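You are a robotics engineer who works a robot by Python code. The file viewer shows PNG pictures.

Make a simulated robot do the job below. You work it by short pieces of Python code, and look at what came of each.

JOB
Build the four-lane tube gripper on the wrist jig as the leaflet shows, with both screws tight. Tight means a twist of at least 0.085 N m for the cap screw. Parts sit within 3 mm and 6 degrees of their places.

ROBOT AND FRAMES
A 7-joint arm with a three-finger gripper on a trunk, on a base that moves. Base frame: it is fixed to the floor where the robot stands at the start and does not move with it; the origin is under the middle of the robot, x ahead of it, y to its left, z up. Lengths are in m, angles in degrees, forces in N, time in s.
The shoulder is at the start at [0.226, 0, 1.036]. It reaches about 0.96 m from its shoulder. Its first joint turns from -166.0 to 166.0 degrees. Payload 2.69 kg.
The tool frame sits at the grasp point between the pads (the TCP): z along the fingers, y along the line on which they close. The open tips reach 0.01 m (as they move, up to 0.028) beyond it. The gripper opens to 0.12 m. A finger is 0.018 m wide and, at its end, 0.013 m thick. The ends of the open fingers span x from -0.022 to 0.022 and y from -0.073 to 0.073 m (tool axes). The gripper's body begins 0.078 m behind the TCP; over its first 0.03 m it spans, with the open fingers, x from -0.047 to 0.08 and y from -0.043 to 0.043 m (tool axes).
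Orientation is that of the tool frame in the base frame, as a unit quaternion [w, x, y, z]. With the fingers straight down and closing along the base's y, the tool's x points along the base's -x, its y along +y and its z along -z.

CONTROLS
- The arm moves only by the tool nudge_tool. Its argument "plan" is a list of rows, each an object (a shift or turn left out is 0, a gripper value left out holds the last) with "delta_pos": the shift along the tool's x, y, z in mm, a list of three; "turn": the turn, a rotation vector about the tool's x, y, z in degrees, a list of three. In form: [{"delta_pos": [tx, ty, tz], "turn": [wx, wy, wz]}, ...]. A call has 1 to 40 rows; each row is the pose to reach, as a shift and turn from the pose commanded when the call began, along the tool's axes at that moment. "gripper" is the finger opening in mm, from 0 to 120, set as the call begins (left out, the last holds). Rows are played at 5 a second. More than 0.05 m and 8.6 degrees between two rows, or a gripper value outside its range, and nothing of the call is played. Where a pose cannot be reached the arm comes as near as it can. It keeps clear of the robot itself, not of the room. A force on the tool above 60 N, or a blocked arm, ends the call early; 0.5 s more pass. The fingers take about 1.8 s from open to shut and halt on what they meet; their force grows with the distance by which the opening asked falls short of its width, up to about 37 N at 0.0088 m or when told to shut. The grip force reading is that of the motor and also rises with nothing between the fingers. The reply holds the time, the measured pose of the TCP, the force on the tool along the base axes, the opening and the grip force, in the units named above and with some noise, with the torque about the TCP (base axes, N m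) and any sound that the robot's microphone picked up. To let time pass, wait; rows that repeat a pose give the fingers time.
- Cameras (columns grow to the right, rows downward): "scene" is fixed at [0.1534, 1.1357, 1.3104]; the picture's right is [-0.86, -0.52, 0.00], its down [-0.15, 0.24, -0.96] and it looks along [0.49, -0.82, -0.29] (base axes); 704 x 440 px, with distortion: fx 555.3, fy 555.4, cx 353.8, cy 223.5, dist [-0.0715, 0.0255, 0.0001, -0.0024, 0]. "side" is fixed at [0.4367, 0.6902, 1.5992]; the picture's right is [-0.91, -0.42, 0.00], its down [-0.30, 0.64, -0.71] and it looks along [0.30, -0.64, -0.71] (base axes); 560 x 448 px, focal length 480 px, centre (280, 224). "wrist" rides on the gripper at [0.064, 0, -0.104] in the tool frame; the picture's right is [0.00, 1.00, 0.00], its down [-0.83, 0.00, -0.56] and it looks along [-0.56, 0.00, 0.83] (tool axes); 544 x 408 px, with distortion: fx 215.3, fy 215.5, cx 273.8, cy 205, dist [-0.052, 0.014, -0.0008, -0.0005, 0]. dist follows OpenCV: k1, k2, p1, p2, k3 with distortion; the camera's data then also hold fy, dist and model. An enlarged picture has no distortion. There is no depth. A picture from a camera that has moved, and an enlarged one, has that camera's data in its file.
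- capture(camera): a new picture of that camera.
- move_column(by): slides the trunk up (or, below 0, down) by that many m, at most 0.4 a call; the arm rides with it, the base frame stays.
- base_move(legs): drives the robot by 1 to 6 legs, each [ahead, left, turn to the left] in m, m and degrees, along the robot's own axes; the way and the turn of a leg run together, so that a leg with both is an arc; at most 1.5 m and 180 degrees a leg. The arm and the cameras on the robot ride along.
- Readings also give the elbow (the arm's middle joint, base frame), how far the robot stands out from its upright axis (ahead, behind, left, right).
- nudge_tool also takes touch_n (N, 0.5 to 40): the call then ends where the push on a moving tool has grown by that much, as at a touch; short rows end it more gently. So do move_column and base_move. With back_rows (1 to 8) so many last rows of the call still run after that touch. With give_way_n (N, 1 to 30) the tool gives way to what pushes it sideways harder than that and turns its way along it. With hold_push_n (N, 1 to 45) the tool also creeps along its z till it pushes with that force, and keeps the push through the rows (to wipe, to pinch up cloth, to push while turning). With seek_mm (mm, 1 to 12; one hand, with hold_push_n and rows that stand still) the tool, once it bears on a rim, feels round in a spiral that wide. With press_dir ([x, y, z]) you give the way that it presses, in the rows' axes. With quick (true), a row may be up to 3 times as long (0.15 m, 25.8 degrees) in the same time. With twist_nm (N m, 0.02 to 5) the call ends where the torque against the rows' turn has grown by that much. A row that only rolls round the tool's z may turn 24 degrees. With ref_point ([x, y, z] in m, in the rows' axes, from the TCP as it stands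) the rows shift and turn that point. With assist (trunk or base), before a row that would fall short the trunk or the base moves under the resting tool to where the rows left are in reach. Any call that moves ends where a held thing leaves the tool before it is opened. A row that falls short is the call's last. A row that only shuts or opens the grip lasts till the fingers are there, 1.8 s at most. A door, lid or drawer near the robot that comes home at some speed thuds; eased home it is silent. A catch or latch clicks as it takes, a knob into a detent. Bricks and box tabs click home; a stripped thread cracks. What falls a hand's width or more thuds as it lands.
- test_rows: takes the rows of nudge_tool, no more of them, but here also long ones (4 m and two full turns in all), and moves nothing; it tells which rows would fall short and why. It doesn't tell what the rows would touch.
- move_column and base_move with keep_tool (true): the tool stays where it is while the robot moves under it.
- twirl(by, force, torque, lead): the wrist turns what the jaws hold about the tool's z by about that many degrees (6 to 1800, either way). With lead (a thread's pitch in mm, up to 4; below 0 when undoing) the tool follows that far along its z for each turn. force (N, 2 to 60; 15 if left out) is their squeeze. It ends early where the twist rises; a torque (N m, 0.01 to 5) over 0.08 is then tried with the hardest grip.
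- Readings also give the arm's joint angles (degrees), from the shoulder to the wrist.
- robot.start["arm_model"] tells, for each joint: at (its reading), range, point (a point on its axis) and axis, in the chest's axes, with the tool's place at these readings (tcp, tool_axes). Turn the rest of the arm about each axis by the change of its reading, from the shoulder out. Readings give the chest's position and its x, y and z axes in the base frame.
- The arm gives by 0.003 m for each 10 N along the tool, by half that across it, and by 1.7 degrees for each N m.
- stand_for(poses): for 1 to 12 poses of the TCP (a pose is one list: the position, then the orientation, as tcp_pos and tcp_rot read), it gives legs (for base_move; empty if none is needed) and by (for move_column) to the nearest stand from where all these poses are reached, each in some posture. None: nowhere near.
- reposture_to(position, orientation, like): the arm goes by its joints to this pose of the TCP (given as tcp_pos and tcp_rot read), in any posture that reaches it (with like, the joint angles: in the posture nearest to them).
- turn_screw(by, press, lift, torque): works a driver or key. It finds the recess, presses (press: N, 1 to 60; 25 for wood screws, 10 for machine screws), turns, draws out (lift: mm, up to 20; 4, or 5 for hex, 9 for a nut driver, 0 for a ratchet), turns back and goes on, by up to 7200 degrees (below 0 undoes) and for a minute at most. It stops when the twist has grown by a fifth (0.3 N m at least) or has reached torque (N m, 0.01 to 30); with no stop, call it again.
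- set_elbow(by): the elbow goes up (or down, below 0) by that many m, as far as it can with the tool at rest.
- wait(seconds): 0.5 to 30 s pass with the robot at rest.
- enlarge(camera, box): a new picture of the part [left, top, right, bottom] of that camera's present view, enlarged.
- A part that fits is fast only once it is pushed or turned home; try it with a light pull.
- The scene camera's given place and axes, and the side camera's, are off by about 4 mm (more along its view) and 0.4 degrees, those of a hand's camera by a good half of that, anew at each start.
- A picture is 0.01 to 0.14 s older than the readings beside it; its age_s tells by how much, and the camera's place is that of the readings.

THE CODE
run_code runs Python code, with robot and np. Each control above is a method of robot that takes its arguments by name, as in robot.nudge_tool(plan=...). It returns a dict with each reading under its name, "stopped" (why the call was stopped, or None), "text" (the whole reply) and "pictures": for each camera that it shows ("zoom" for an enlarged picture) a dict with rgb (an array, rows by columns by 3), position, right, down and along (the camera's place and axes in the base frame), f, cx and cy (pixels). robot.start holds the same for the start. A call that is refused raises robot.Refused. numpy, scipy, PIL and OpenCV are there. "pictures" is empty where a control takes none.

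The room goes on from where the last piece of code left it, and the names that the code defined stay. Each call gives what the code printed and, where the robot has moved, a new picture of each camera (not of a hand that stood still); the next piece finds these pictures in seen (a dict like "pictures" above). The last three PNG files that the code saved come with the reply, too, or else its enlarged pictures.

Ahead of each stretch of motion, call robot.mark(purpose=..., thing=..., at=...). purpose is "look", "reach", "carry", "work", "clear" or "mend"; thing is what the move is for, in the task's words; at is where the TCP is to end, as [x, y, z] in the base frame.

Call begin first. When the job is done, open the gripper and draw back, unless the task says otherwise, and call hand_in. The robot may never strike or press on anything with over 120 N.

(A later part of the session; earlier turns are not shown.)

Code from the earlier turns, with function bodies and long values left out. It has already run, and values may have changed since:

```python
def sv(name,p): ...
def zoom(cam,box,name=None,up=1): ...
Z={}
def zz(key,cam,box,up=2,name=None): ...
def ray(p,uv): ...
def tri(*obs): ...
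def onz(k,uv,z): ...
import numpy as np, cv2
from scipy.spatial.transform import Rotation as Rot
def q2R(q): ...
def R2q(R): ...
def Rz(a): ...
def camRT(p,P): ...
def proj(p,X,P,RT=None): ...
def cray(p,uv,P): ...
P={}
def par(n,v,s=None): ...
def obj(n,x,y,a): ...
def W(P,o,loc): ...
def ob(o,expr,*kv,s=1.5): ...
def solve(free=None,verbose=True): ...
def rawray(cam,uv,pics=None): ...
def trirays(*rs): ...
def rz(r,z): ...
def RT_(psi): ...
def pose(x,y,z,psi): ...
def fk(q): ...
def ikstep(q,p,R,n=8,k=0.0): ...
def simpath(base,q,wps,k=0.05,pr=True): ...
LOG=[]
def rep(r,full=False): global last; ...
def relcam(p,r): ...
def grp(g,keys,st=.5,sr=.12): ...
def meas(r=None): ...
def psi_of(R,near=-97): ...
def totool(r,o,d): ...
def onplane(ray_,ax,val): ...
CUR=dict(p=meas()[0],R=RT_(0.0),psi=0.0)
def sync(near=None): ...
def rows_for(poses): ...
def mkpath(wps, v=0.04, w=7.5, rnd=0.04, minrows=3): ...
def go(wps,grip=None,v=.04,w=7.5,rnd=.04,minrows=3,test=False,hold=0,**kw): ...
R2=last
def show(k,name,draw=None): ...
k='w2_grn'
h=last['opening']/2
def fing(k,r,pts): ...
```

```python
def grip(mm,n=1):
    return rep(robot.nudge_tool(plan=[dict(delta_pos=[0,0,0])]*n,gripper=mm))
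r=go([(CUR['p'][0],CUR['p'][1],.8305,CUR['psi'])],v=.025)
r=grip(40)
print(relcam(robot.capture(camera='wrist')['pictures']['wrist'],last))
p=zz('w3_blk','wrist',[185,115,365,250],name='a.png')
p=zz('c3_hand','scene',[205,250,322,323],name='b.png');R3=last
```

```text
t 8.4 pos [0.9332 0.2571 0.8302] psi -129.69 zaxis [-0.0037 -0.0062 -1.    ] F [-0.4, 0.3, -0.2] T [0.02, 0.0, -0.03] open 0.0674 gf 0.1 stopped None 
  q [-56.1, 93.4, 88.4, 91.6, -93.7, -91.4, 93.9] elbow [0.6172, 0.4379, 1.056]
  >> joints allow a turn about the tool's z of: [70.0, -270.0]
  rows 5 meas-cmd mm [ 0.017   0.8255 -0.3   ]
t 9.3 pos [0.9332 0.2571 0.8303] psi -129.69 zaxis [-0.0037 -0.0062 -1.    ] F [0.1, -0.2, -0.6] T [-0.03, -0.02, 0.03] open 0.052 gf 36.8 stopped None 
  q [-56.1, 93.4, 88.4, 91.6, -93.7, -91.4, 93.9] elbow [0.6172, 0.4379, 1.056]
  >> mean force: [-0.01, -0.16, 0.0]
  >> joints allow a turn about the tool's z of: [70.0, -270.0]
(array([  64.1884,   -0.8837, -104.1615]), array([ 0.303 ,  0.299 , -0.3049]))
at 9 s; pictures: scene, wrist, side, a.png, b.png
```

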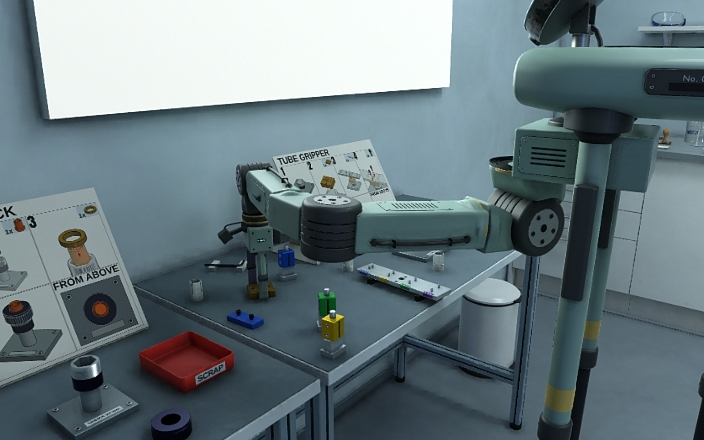

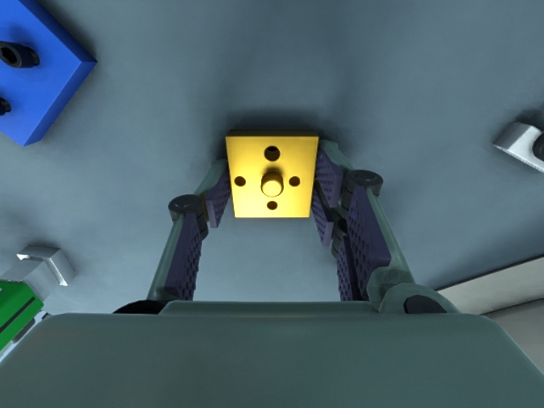

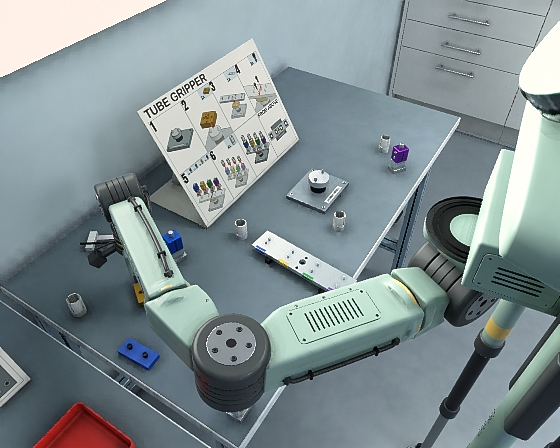

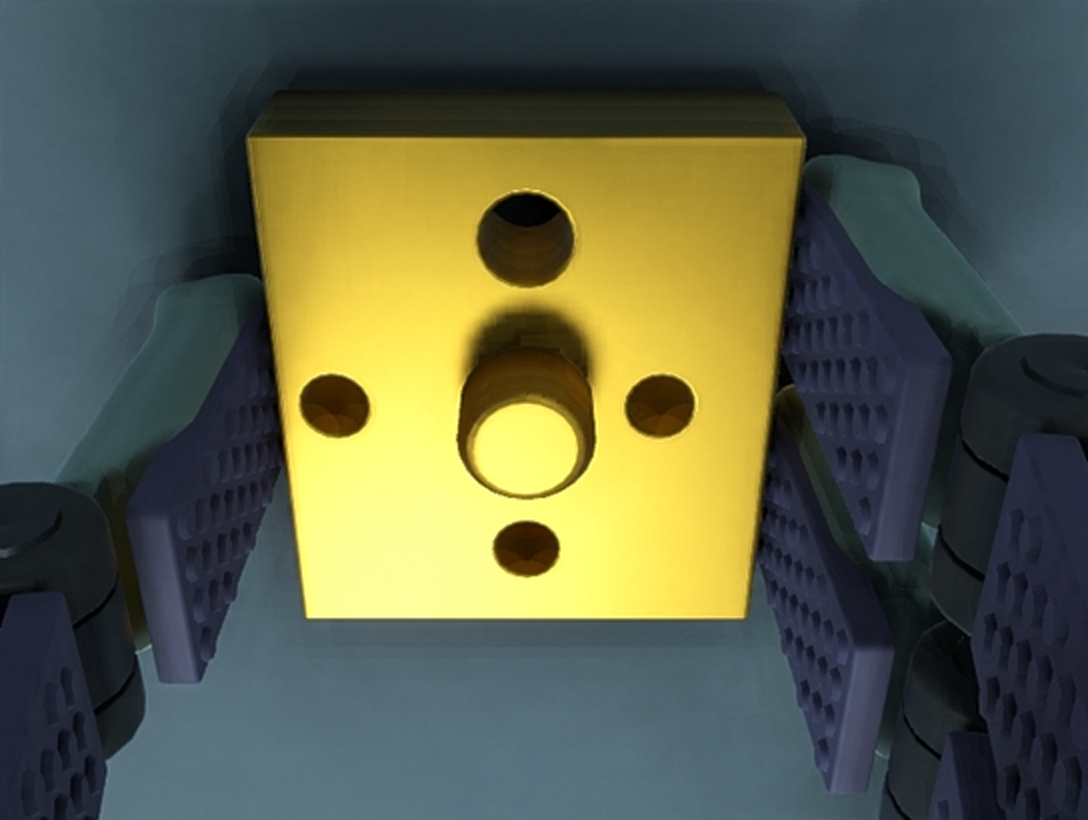

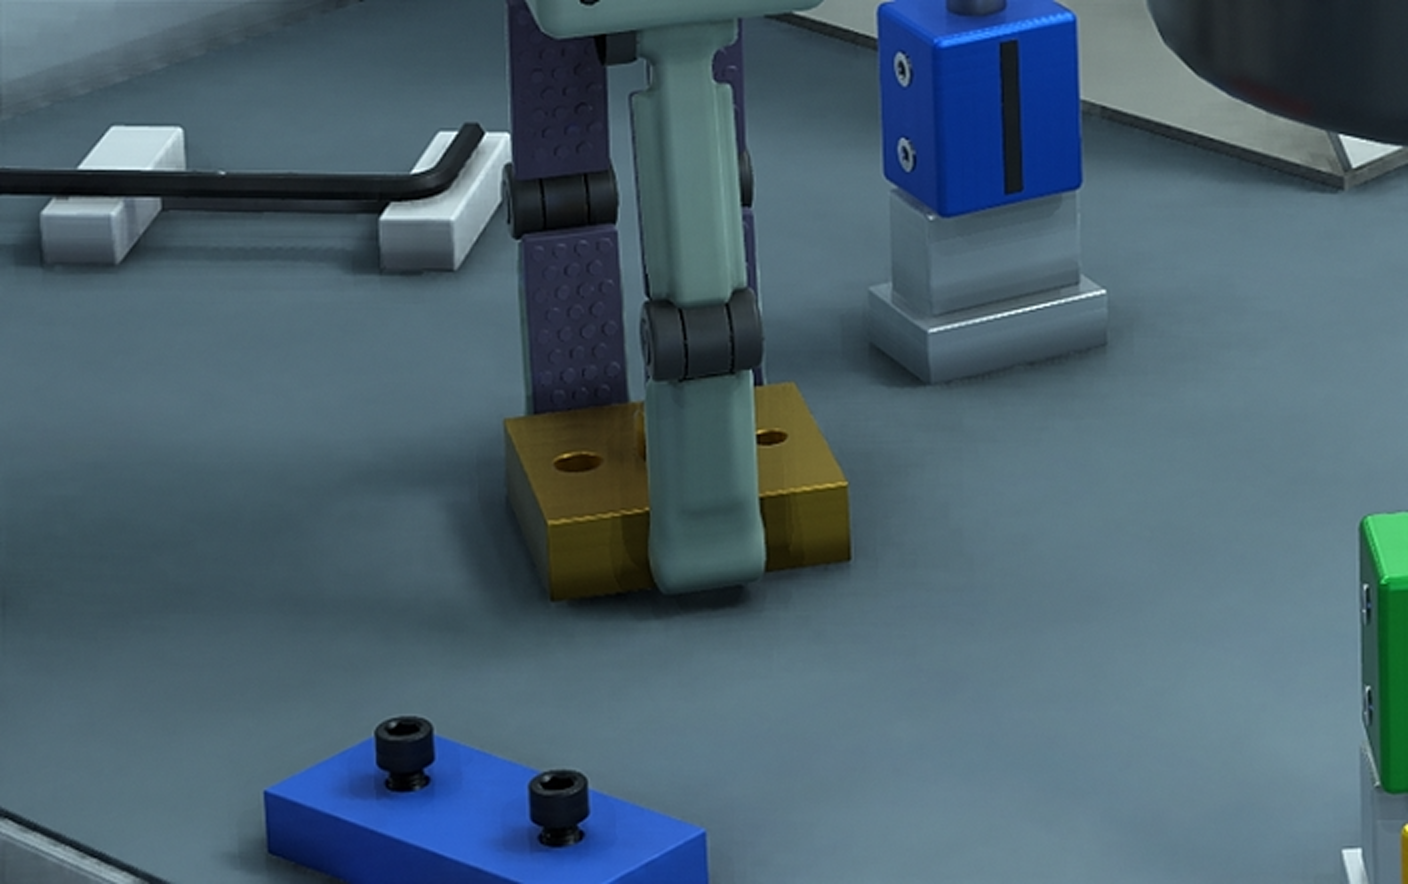

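```python
a_=np.radians(33.9);RN=np.stack([[0,1,0],[-np.cos(a_),0,-np.sin(a_)],[-np.sin(a_),0,np.cos(a_)]],1)
RM=RN@Rot.from_rotvec(np.radians([.2,.18,-.27])).as_matrix();TM=np.array([63.5,0,-104.1])*1e-3
GP={}
def camRT(p,P):
    c=p['cam'];g=p.get('grp')
    if c=='wrist':
        tp,tR=toolRT(g,P)
        t=tp+tR@(TM+RM@np.array([P[c+'_t%d'%i] for i in range(3)])*1e-3)
        return tR@RM@Rot.from_rotvec(np.radians([P[c+'_r%d'%i] for i in range(3)])).as_matrix(),t
    R=np.stack([p['right'],p['down'],p['along']],1).astype(float)
    U,_,Vt=np.linalg.svd(R);R=U@Vt
    t=np.array(p['position'],float)+R@np.array([P[c+'_t%d'%i] for i in range(3)])*1e-3
    return R@Rot.from_rotvec(np.radians([P[c+'_r%d'%i] for i in range(3)])).as_matrix(),t
def toolRT(g,P):
    tp,tR=GP[g]
    return tp+np.array([P[g+'_t%d'%i] for i in range(3)])*1e-3,Rot.from_rotvec(np.radians([P[g+'_r%d'%i] for i in range(3)])).as_matrix()@tR
def newgrp(g,r=None,st=.35,sr=.07):
    GP[g]=meas(r)
    for i in range(3): par(g+'_t%d'%i,0,st);par(g+'_r%d'%i,0,sr)
    global CG;CG=g
newgrp('g0',robot.start);newgrp('g1',LOG[0]);newgrp('g2',R2);newgrp('g3',R3);Z['w3_blk']['grp']='g3'
_zz=zz
def zz(key,cam,box,up=2,name=None):
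    p=_zz(key,cam,box,up,name);p['grp']=CG;return p
sd=solve()
jx,jy,ja=P['jig_x']/1e3,P['jig_y']/1e3,P['jig_a']
robot.mark(purpose='carry',thing='adapter block',at=[jx,jy,0.878])
r=go([(CUR['p'][0],CUR['p'][1],.945,CUR['psi']),(jx,jy,.945,ja),(jx,jy,.8995,ja)],rnd=.05)
newgrp('g4')
p=zz('w4','wrist',[195,95,355,235],name='a.png')
p=zz('c4','scene',[365,195,482,268],name='b.png')
```

```text
rms 0.4908979773469816
scene_t0=-1.67(1.98)  scene_r0=-0.00(0.03)  scene_t1=1.18(1.82)  scene_r1=-0.17(0.08)  scene_t2=-0.08(3.08)  scene_r2=-0.06(0.04)  side_t0=0.75(1.50)  side_r0=0.15(0.06)  side_t1=0.25(1.59)  side_r1=-0.07(0.07)  side_t2=-0.43(2.62)  side_r2=-0.14(0.08)  wrist_t0=0.98(0.79)  wrist_r0=-0.00(0.07)  wrist_t1=1.20(1.24)  wrist_r1=-0.02(0.07)  wrist_t2=1.21(1.72)  wrist_r2=0.03(0.08)  tz=798.73(1.94)  jig_x=741.91(0.45)  jig_y=-187.19(0.44)  jig_a=-97.05(0.10)  blk_x=934.52(0.63)  blk_y=257.12(0.81)  blk_a=-129.72(0.11)  bar_x=677.10(0.54)  bar_y=63.57(0.57)  bar_a=-192.26(0.10)  hold_x=867.58(0.75)  hold_y=384.18(1.04)  hold_a=-183.31(0.11)  blu_x=939.86(0.55)  blu_y=154.46(0.67)  blu_a=-115.41(0.42)  grn_x=712.25(0.72)  grn_y=318.88(0.94)  grn_a=-138.71(0.34)  yel_x=648.93(0.85)  yel_y=394.12(1.10)  yel_a=-94.15(0.33)  pur_x=585.79(0.75)  pur_y=-362.23(0.69)  pur_a=-130.09(0.26)  jL=64.45(0.15)  jW=54.49(0.14)  jH=10.89(0.21)  jS=9.45(0.09)  jSz=13.24(0.22)  jP=18.06(0.08)  jPz=60.37(0.27)  bL=27.86(0.08)  bW=25.76(0.09)  bH=15.49(0.16)  bS=19.90(0.32)  bB=24.62(0.25)  rL=117.78(0.26)  rW=27.82(0.13)  rH=23.30(0.22)  rT=9.57(0.36)  rP=8.98(0.14)  hL=35.83(0.10)  hW=15.77(0.06)  hH=11.12(0.15)  hS=18.06(0.13)  hZ=21.47(0.19)  fL=19.79(0.07)  fW=13.69(0.07)  fH=11.25(0.16)  cH=83.38(0.26)  tH=43.51(0.30)  lx0=-94.78(0.34)  ly0=5.91(0.28)  lx1=-31.74(0.27)  ly1=8.44(0.28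)  lx2=31.32(0.19)  ly2=10.94(0.17)  lx3=94.39(0.25)  ly3=13.55(0.16)  t1_x=842.52(0.54)  t1_y=32.51(0.67)  t1_a=-0.00(1.00)  t2_x=650.22(0.59)  t2_y=-87.77(0.55)  t2_a=-0.00(1.00)  t3_x=642.48(0.81)  t3_y=-430.25(0.79)  t3_a=-0.00(1.00)  t4_x=1035.59(1.01)  t4_y=355.02(1.10)  t4_a=0.00(1.00)  bS2=14.25(0.36)  rS=20.01(0.13)  rS2=13.97(0.13)  bS2x=0.07(0.26)  rS2x=-0.16(0.21)  g0_t0=0.19(0.33)  g0_r0=0.01(0.06)  g0_t1=0.12(0.32)  g0_r1=-0.03(0.06)  g0_t2=0.16(0.33)  g0_r2=-0.01(0.05)  g1_t0=-0.18(0.32)  g1_r0=-0.03(0.06)  g1_t1=-0.09(0.32)  g1_r1=0.03(0.06)  g1_t2=0.31(0.32)  g1_r2=-0.02(0.05)  g2_t0=-0.01(0.35)  g2_r0=-0.01(0.06)  g2_t1=-0.04(0.35)  g2_r1=-0.02(0.06)  g2_t2=-0.52(0.38)  g2_r2=0.03(0.05)  g3_t0=0.00(0.35)  g3_r0=0.00(0.07)  g3_t1=0.00(0.35)  g3_r1=0.00(0.07)  g3_t2=0.00(0.35)  g3_r2=0.00(0.07)
t 13.3 pos [ 0.7418 -0.1862  0.9002] psi -97.22 zaxis [-0.0015 -0.0013 -1.    ] F [0.2, 0.6, -1.2] T [-0.02, 0.04, 0.03] open 0.052 gf 36.7 stopped None 
  q [-8.2, 106.6, 87.8, 102.5, -106.8, -88.4, 2.7] elbow [0.738, 0.1739, 1.1368]
  >> joints allow a turn about the tool's z of: [170.0, -180.0]
  rows 18 meas-cmd mm [-0.1083  0.9881  0.7   ]
at 13 s; pictures: scene, wrist, side, a.png, b.png
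```

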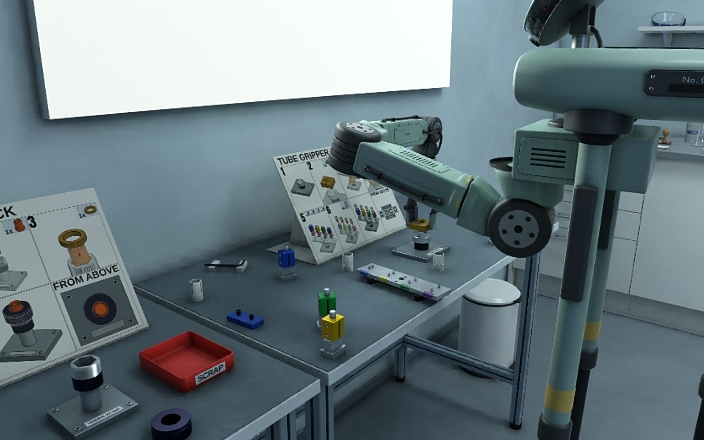

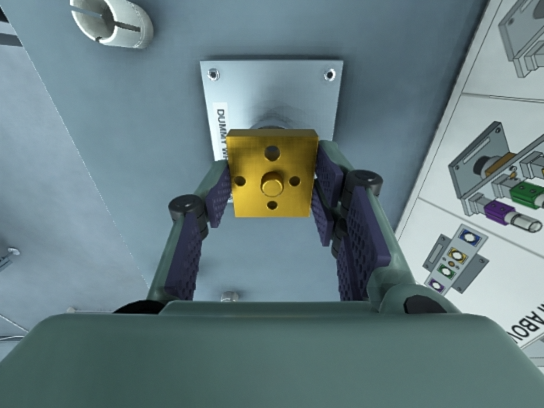

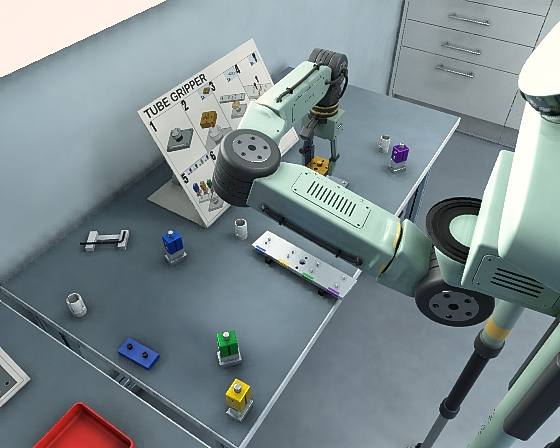

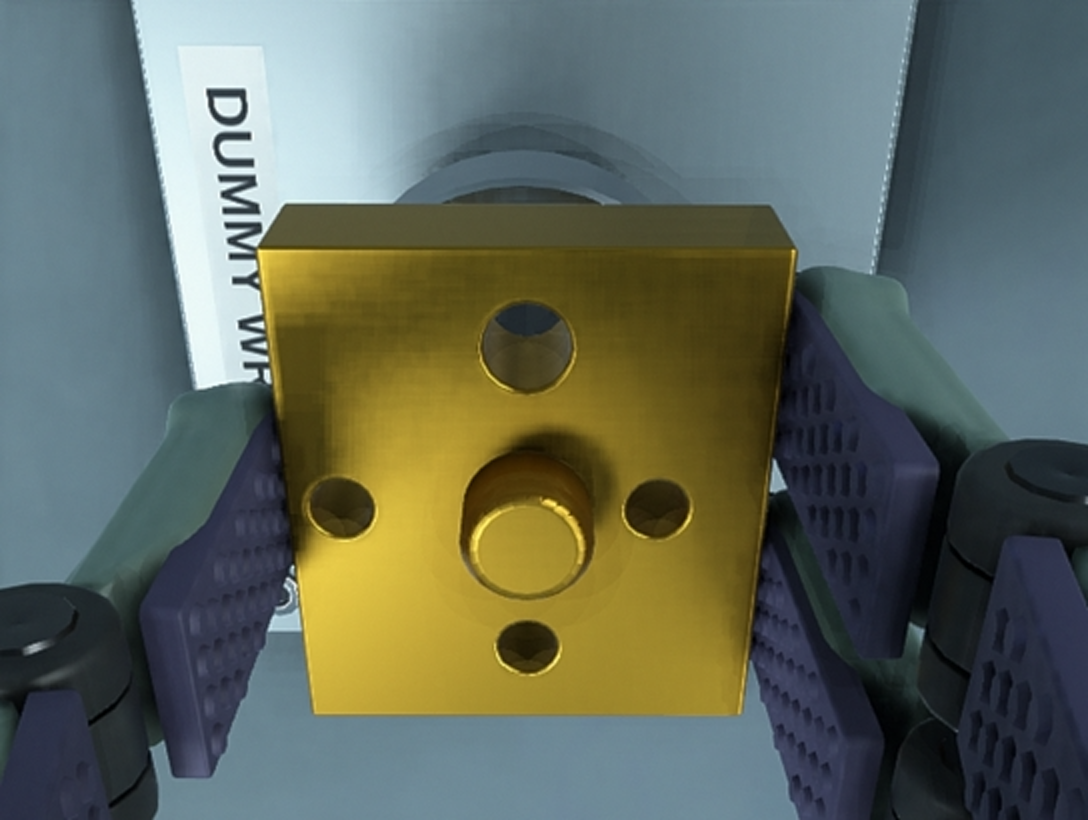

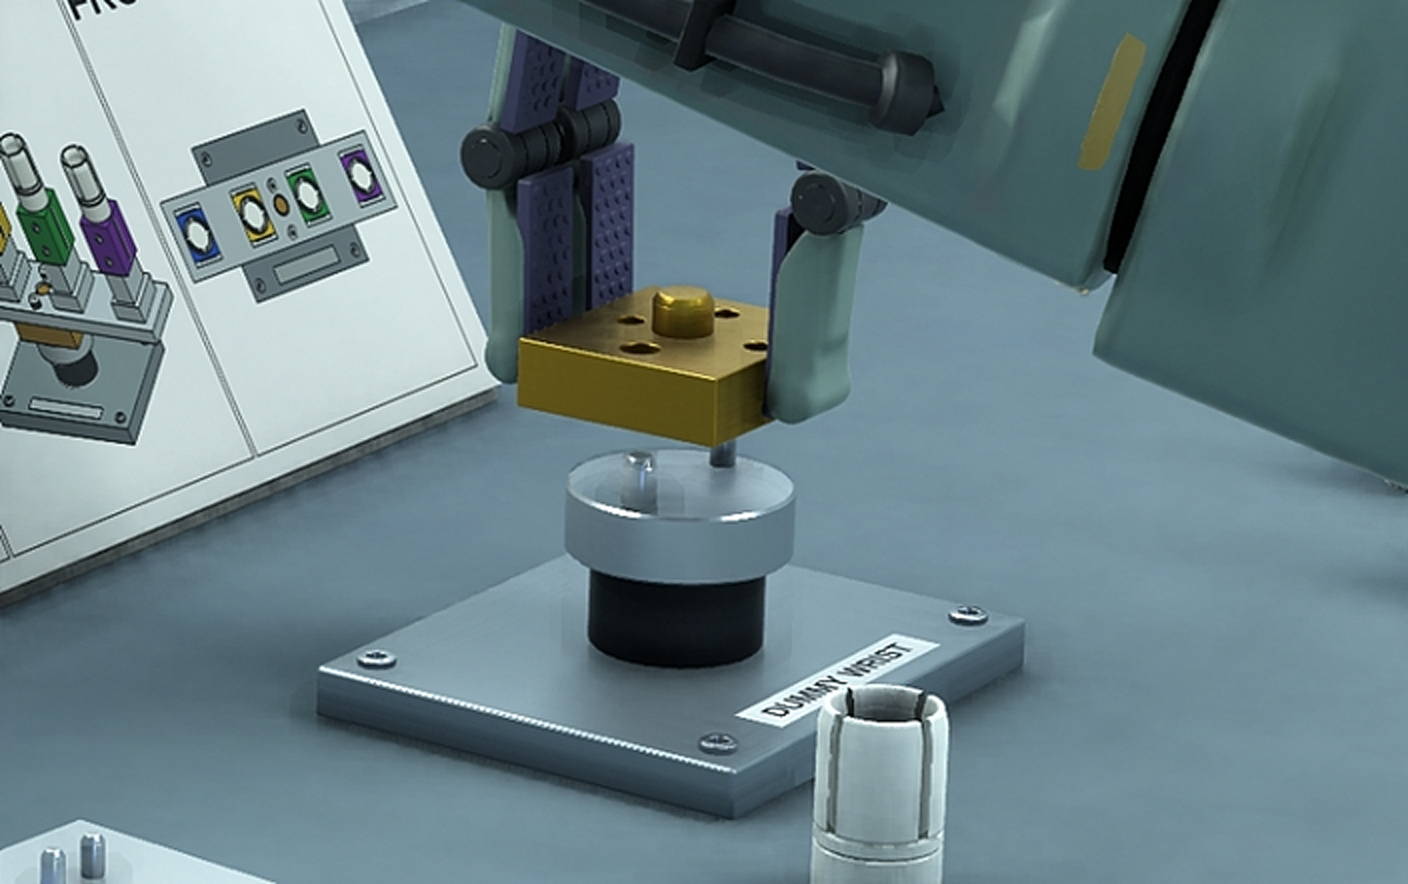

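```python
p=zz('w4b','wrist',[192,45,352,165],name='a.png')
p=zz('s4','side',[275,130,368,204.4],name='b.png')
p=zz('w4c','wrist',[440,140,544,300],name='c.png')
```

```text
at 13 s; pictures: a.png, b.png, c.png
```

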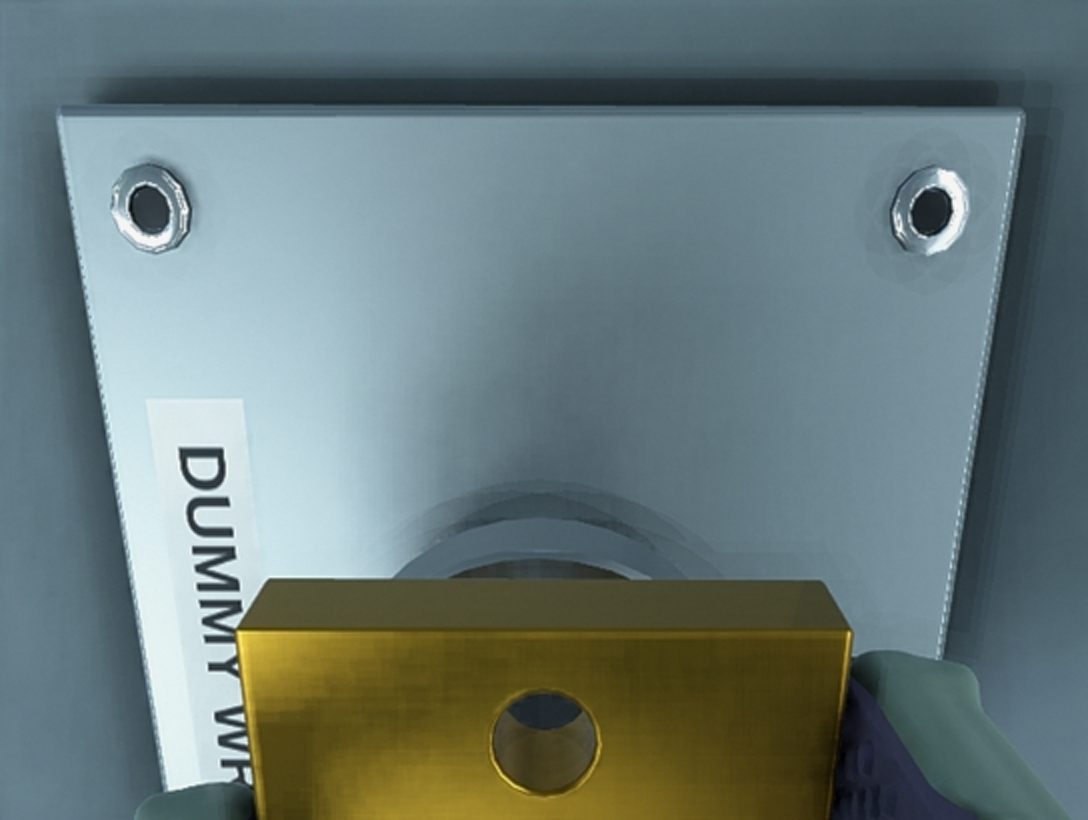

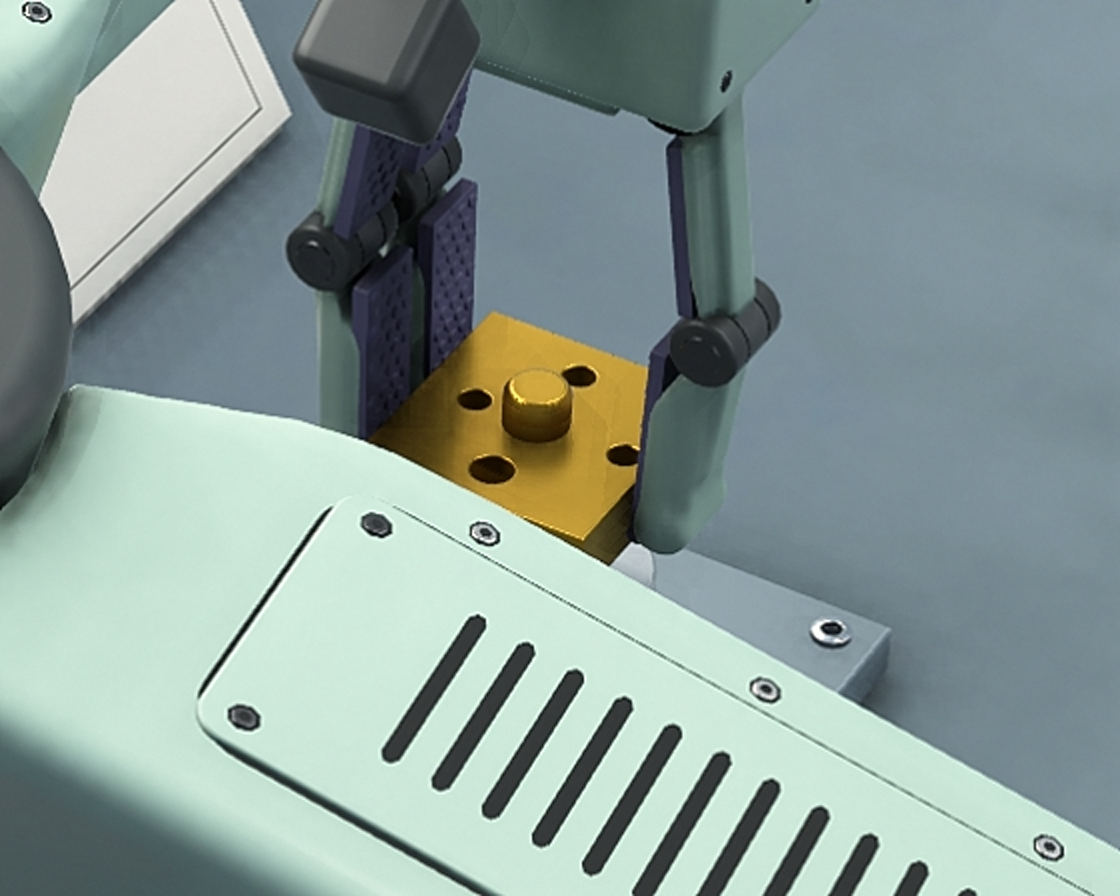

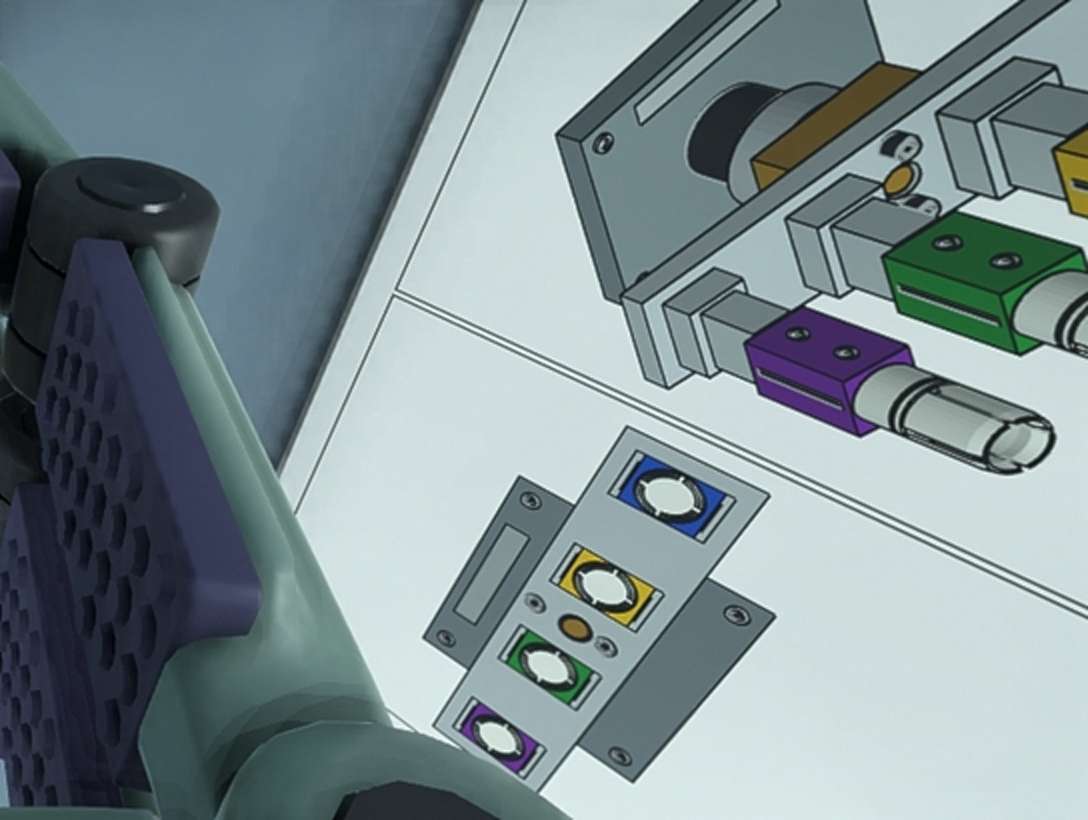

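```python
def Robj(P,o):
    R=Rz(P[o+'_a'])
    if o+'_rx' in P: R=Rot.from_rotvec(np.radians([P[o+'_rx'],P[o+'_ry'],0])).as_matrix()@R
    return R
def W(P,o,loc):
    return (Robj(P,o)@np.asarray(loc,float).T).T*1e-3+np.array([P[o+'_x'],P[o+'_y'],P['tz']+P.get(o+'_z',0)])*1e-3
def held(n,x,y,z,a,st=1.0):
    obj(n,x,y,a);par(n+'_z',z);par(n+'_rx',0,st);par(n+'_ry',0,st)
held('hb',742,-187,70,-97)
k='w4'
ob('hb','(-bL,-bW,bH)',(k,(257,249)));ob('hb','(-bL,bW,bH)',(k,(798,250)));ob('hb','(bL,bW,bH)',(k,(743,715)));ob('hb','(bL,-bW,bH)',(k,(312,714)))
ob('hb','(-jP,0,bH)',(k,(527.5,347)));ob('hb','(jP,0,bH)',(k,(528,647)));ob('hb','(0,-rS,bH)',(k,(341.5,508)));ob('hb','(0,rS2,bH)',(k,(657.5,508.5)))
ob('hb','(-bL,-bW,0)',(k,(285,204)),s=2.5);ob('hb','(-bL,bW,0)',(k,(772,206)),s=2.5);ob('hb','(0,0,bB)',(k,(528,547)),s=2)
k='c4'
ob('hb','(-bL,bW,bH)',(k,(518,338)));ob('hb','(-bL,bW,0)',(k,(518,405)));ob('hb','(-bL,-bW,bH)',(k,(716,379)));ob('hb','(-bL,-bW,0)',(k,(715,446)));ob('hb','(-jP,0,bH)',(k,(640,347.5)));ob('hb','(0,rS2,bH)',(k,(631,319.5)))
k='s4'
ob('hb','(bL,bW,bH)',(k,(494,311)));ob('hb','(-bL,-bW,bH)',(k,(584,541)));ob('hb','(-jP,0,bH)',(k,(492,469)));ob('hb','(0,rS2,bH)',(k,(475,399)));ob('hb','(jP,0,bH)',(k,(579,375)))
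k='w4b'
ob('jig','(-jL,-jW,jH)',(k,(57,113)),s=2);ob('jig','(-jL,jW,jH)',(k,(1025,117)),s=2);ob('jig','(-jL+jS,-jW+jS,jSz)',(k,(149.5,209.5)));ob('jig','(-jL+jS,jW-jS,jSz)',(k,(932,211.5)))
sd=solve()
def rel(o,t,loc=(0,0,0)):
    d=(W(P,o,(0,0,0))-W(P,t,loc))*1e3
    print(o,'minus',t,'world mm',d,'yaw',P[o+'_a']-P[t+'_a'],'tilt',P.get(o+'_rx'),P.get(o+'_ry'));return d
rel('hb','jig')
tp,tR=toolRT('g4',P);print('in tool',tR.T@(W(P,'hb',(0,0,0))-tp)*1e3)
```

```text
rms 0.5100591893611315
scene_t0=-2.69(1.59)  scene_r0=-0.00(0.03)  scene_t1=0.99(1.82)  scene_r1=-0.12(0.06)  scene_t2=1.58(1.82)  scene_r2=-0.04(0.03)  side_t0=0.08(1.41)  side_r0=0.15(0.06)  side_t1=-0.09(1.56)  side_r1=-0.04(0.07)  side_t2=0.78(1.82)  side_r2=-0.11(0.05)  wrist_t0=1.55(0.47)  wrist_r0=-0.01(0.06)  wrist_t1=1.33(1.11)  wrist_r1=-0.02(0.06)  wrist_t2=1.54(1.64)  wrist_r2=0.08(0.06)  tz=798.95(1.93)  jig_x=741.91(0.31)  jig_y=-186.87(0.30)  jig_a=-97.09(0.07)  blk_x=934.73(0.50)  blk_y=256.64(0.54)  blk_a=-129.77(0.10)  bar_x=677.41(0.43)  bar_y=63.57(0.47)  bar_a=-192.31(0.08)  hold_x=867.96(0.59)  hold_y=383.60(0.66)  hold_a=-183.35(0.10)  blu_x=939.97(0.49)  blu_y=154.10(0.50)  blu_a=-115.46(0.42)  grn_x=712.75(0.57)  grn_y=318.50(0.61)  grn_a=-138.76(0.33)  yel_x=649.55(0.66)  yel_y=393.69(0.70)  yel_a=-94.19(0.33)  pur_x=585.87(0.40)  pur_y=-361.60(0.36)  pur_a=-130.14(0.26)  jL=64.34(0.11)  jW=54.43(0.09)  jH=10.97(0.21)  jS=9.39(0.08)  jSz=13.30(0.21)  jP=18.04(0.07)  jPz=60.37(0.26)  bL=27.81(0.06)  bW=25.77(0.06)  bH=15.50(0.14)  bS=19.92(0.31)  bB=24.47(0.23)  rL=117.64(0.17)  rW=27.78(0.12)  rH=23.32(0.21)  rT=9.56(0.36)  rP=8.97(0.14)  hL=35.79(0.08)  hW=15.75(0.05)  hH=11.11(0.14)  hS=18.04(0.13)  hZ=21.45(0.18)  fL=19.77(0.06)  fW=13.68(0.07)  fH=11.24(0.16)  cH=83.28(0.20)  tH=43.50(0.29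)  lx0=-94.67(0.30)  ly0=5.91(0.28)  lx1=-31.71(0.27)  ly1=8.43(0.28)  lx2=31.29(0.18)  ly2=10.93(0.17)  lx3=94.28(0.19)  ly3=13.53(0.16)  t1_x=842.62(0.54)  t1_y=32.41(0.65)  t1_a=-0.00(1.00)  t2_x=650.44(0.43)  t2_y=-87.53(0.46)  t2_a=0.00(1.00)  t3_x=642.41(0.51)  t3_y=-429.57(0.47)  t3_a=0.00(1.00)  t4_x=1035.73(0.82)  t4_y=354.38(0.79)  t4_a=0.00(1.00)  bS2=14.19(0.36)  rS=20.01(0.10)  rS2=13.97(0.10)  bS2x=0.06(0.26)  rS2x=-0.15(0.21)  g0_t0=0.19(0.32)  g0_r0=0.01(0.06)  g0_t1=0.19(0.32)  g0_r1=-0.03(0.06)  g0_t2=0.15(0.33)  g0_r2=-0.01(0.05)  g1_t0=-0.24(0.32)  g1_r0=-0.06(0.06)  g1_t1=-0.16(0.32)  g1_r1=0.03(0.06)  g1_t2=0.31(0.28)  g1_r2=-0.03(0.05)  g2_t0=-0.10(0.33)  g2_r0=-0.00(0.06)  g2_t1=0.04(0.34)  g2_r1=-0.01(0.06)  g2_t2=-0.30(0.28)  g2_r2=0.03(0.05)  g3_t0=0.00(0.35)  g3_r0=0.00(0.07)  g3_t1=-0.00(0.35)  g3_r1=0.00(0.07)  g3_t2=0.00(0.35)  g3_r2=0.00(0.07)  g4_t0=0.12(0.33)  g4_r0=-0.01(0.07)  g4_t1=-0.08(0.33)  g4_r1=-0.04(0.07)  g4_t2=-0.14(0.27)  g4_r2=-0.01(0.06)  hb_x=742.68(0.33)  hb_y=-186.81(0.33)  hb_a=-97.22(0.14)  hb_z=69.78(0.24)  hb_rx=0.04(0.25)  hb_ry=0.17(0.26)
hb minus jig world mm [ 0.7678  0.0597 69.7765] yaw -0.12414930672137814 tilt 0.04406533136956108 0.17032365590423817
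in tool [-0.3826  0.8436 31.3399]
at 13 s; pictures: none, as the robot has not moved
```

```python
def down(dxy,dz,dpsi=0,first=.003,v=.004,**kw):
    p=CUR['p'];x,y=p[0]+dxy[0]*1e-3,p[1]+dxy[1]*1e-3
    return go([(x,y,p[2]-first,CUR['psi']+dpsi),(x,y,p[2]-dz,CUR['psi']+dpsi)],v=v,rnd=.002,**kw)
z0=meas()[0][2]
r=down((-.77,-.06),.0245,dpsi=.12,touch_n=8)
print('travel',(z0-meas()[0][2])*1e3)
newgrp('g5')
p=zz('c5','scene',[365,195,482,268],name='b.png')
```

```text
t 15.6 pos [ 0.7406 -0.1861  0.8803] psi -97.22 zaxis [-0.0002 -0.0028 -1.    ] F [0.7, 1.2, 0.8] T [-0.02, -0.01, 0.01] open 0.052 gf 37.3 stopped stopped in row 9: the force on the tool changed by as much as was asked; the commanded pose now lies on the row's line, as far along as the tool got 
  q [-8.2, 104.9, 89.1, 103.7, -104.6, -87.3, 1.9] elbow [0.7412, 0.1762, 1.1232]
  >> joints allow a turn about the tool's z of: [170.0, -180.0]
  >> stopped in row 9: the force on the tool changed by as much as was asked; the commanded pose now lies on the row's line, as far along as the tool got
  rows 9 meas-cmd mm [-0.5383  1.1481  5.3   ]
travel 19.900000000000027
at 16 s; pictures: scene, wrist, side, b.png
```

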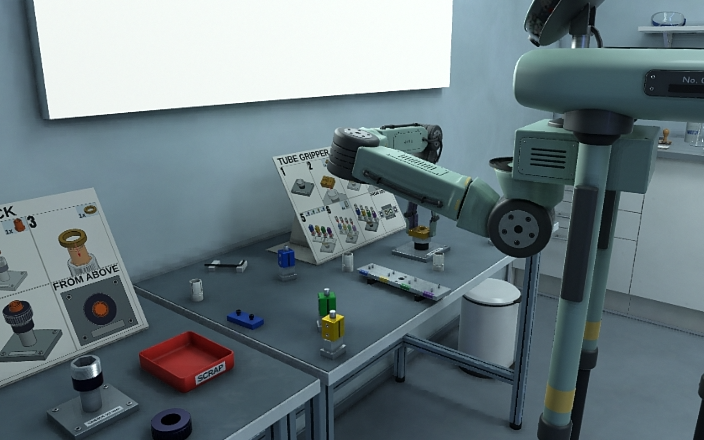

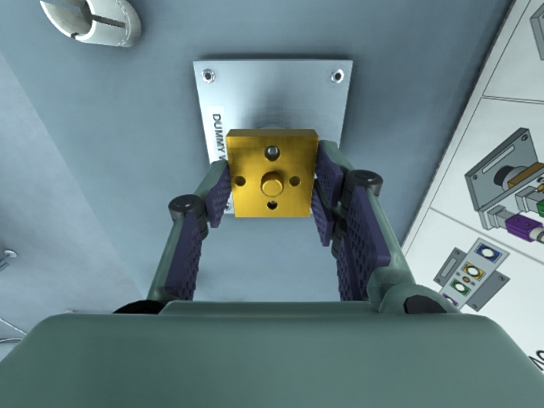

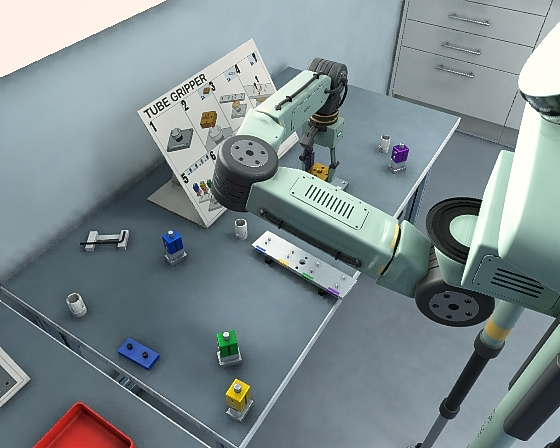

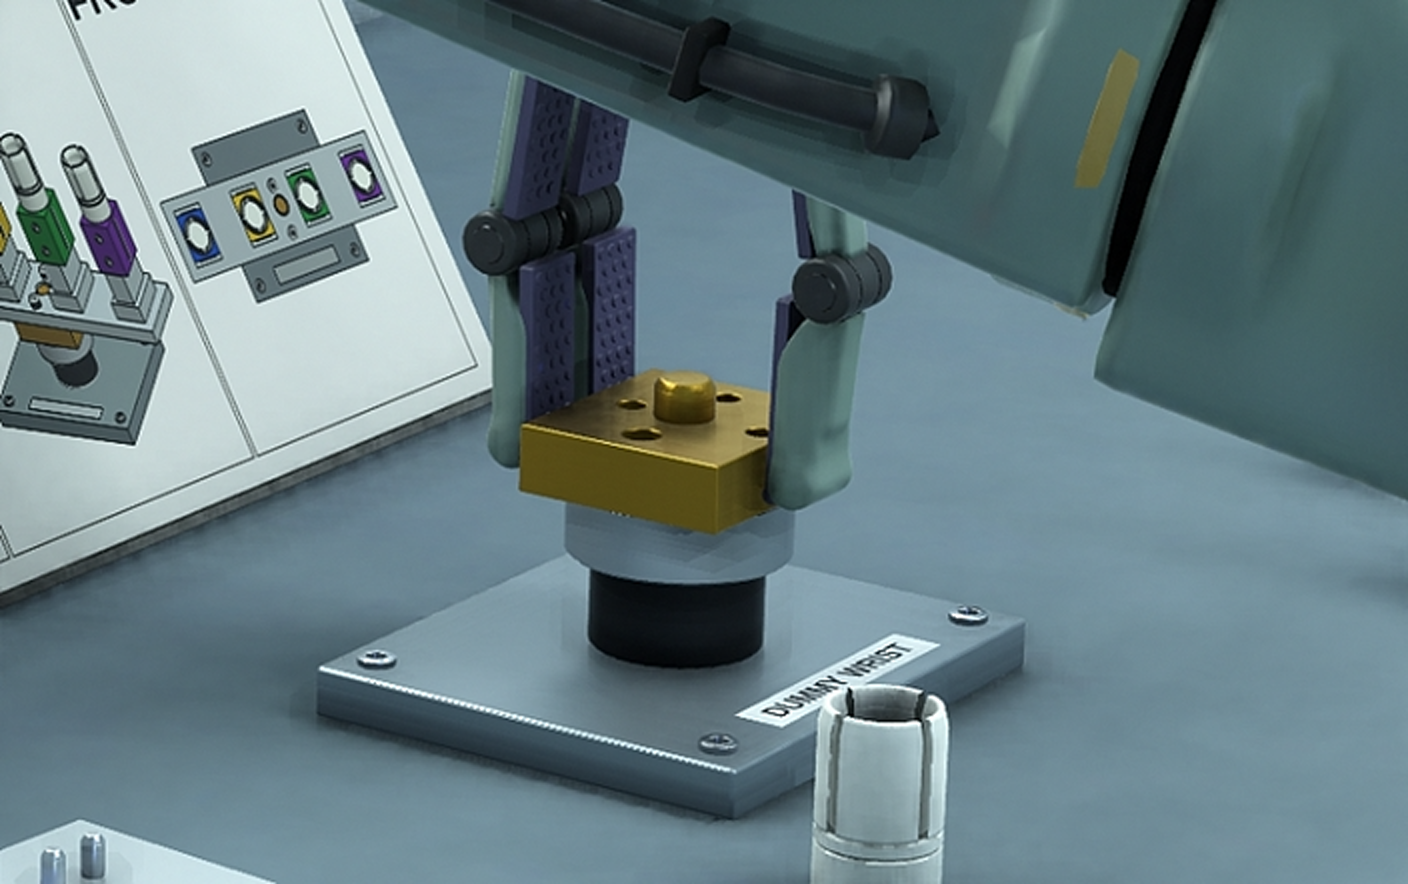

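```python
def toobj(o,ray_):
    R=Robj(P,o);return R.T@(ray_[0]-W(P,o,(0,0,0)))*1e3,R.T@ray_[1]
def axdist(o,k,uv):
    a,d=toobj(o,cray(Z[k],uv,P));s=-(a[:2]@d[:2])/(d[:2]@d[:2]);x=a+s*d;return np.linalg.norm(x[:2]),x[2]
def oncyl(o,k,uv,r):
    a,d=toobj(o,cray(Z[k],uv,P));s=-(a[:2]@d[:2])/(d[:2]@d[:2]);x=a+s*d
    return x-d*np.sqrt(r*r-x[:2]@x[:2])/np.linalg.norm(d[:2])
print(axdist('jig','c_jig',(565,330)),axdist('jig','c_jig',(796,330)),axdist('jig','s_jig',(400,350)),axdist('jig','s_jig',(655,350)))
print(oncyl('jig','c_jig',(680,339),25.3),oncyl('jig','s_jig',(530,400),25.3))
p=zz('w5','wrist',[195,95,355,235],name='a.png')
```

```text
(np.float64(25.848211136239435), np.float64(41.88976301381325)) (np.float64(26.22075341748247), np.float64(44.06426541168662)) (np.float64(26.14833735866633), np.float64(40.30383779951387)) (np.float64(25.99592433655518), np.float64(44.80247918522025))
[-21.5872 -13.194   48.8831] [-22.105  -12.3068  49.715 ]
at 16 s; pictures: a.png
```

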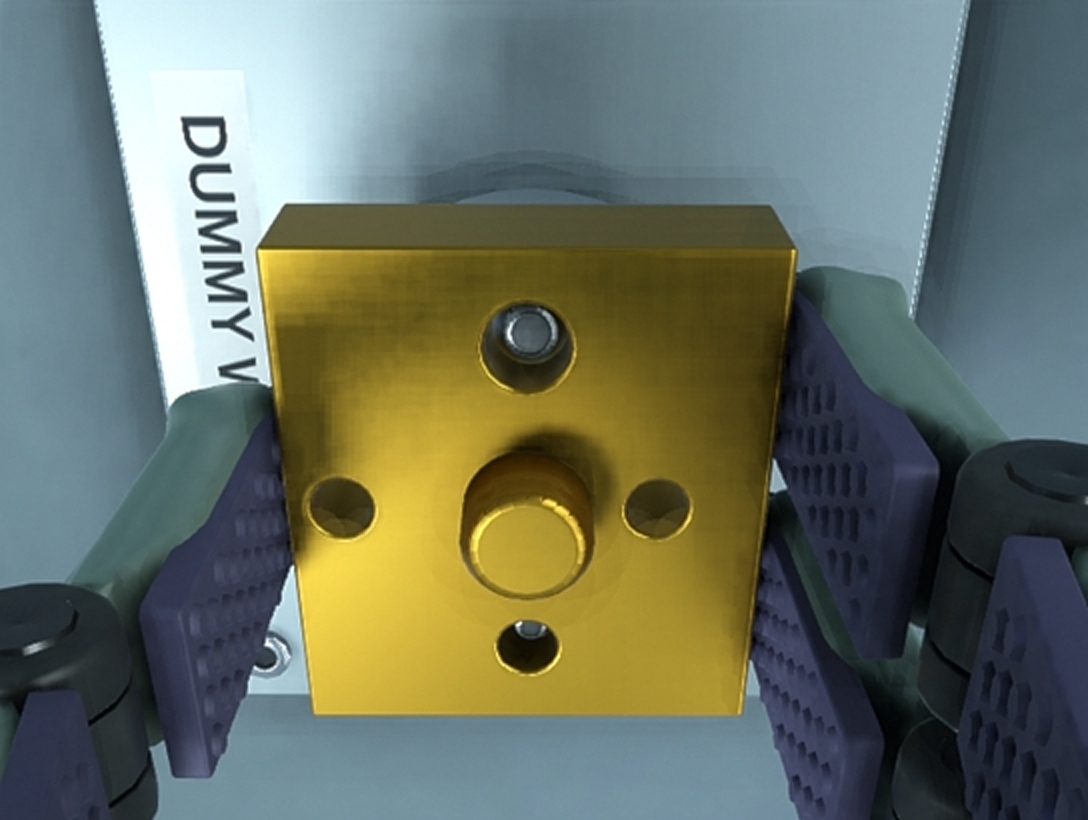

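```python
robot.mark(purpose='clear',thing='adapter block',at=[jx,jy,0.93])
r=grip(72)
CUR['R']=RT_(CUR['psi'])
rx,ry,ra=P['bar_x']/1e3,P['bar_y']/1e3,P['bar_a']
robot.mark(purpose='reach',thing='bar',at=[rx,ry,0.837])
r=go([(CUR['p'][0],CUR['p'][1],.935,CUR['psi']),(rx,ry,.925,ra),(rx,ry,.88,ra)],rnd=.035)
newgrp('g6')
p=zz('w6','wrist',[175,10,375,300],name='a.png')
p=zz('c6','scene',[365,195,482,268],name='b.png')
```

```text
t 16.4 pos [ 0.7405 -0.1861  0.8803] psi -97.22 zaxis [-0.0002 -0.0028 -1.    ] F [0.8, 1.0, -0.2] T [0.02, 0.01, -0.01] open 0.0715 gf 0.0 stopped None 
  q [-8.2, 104.9, 89.1, 103.7, -104.6, -87.2, 1.9] elbow [0.7412, 0.1762, 1.1232]
  >> mean force: [0.16, -0.24, 0.32]
  >> joints allow a turn about the tool's z of: [170.0, -180.0]
t 20.2 pos [0.6752 0.0614 0.8801] psi 168.07 zaxis [ 0. -0. -1.] F [-0.3, 0.1, 0.0] T [0.03, 0.02, 0.02] open 0.0715 gf 0.0 stopped None 
  q [-51.2, 94.8, 74.2, 139.6, -105.2, -96.4, 102.1] elbow [0.6396, 0.4176, 1.0634]
  >> joints allow a turn about the tool's z of: [70.0, -280.0]
  rows 17 meas-cmd mm [-2.2096 -2.1723  0.1   ]
at 20 s; pictures: scene, wrist, side, a.png, b.png
```

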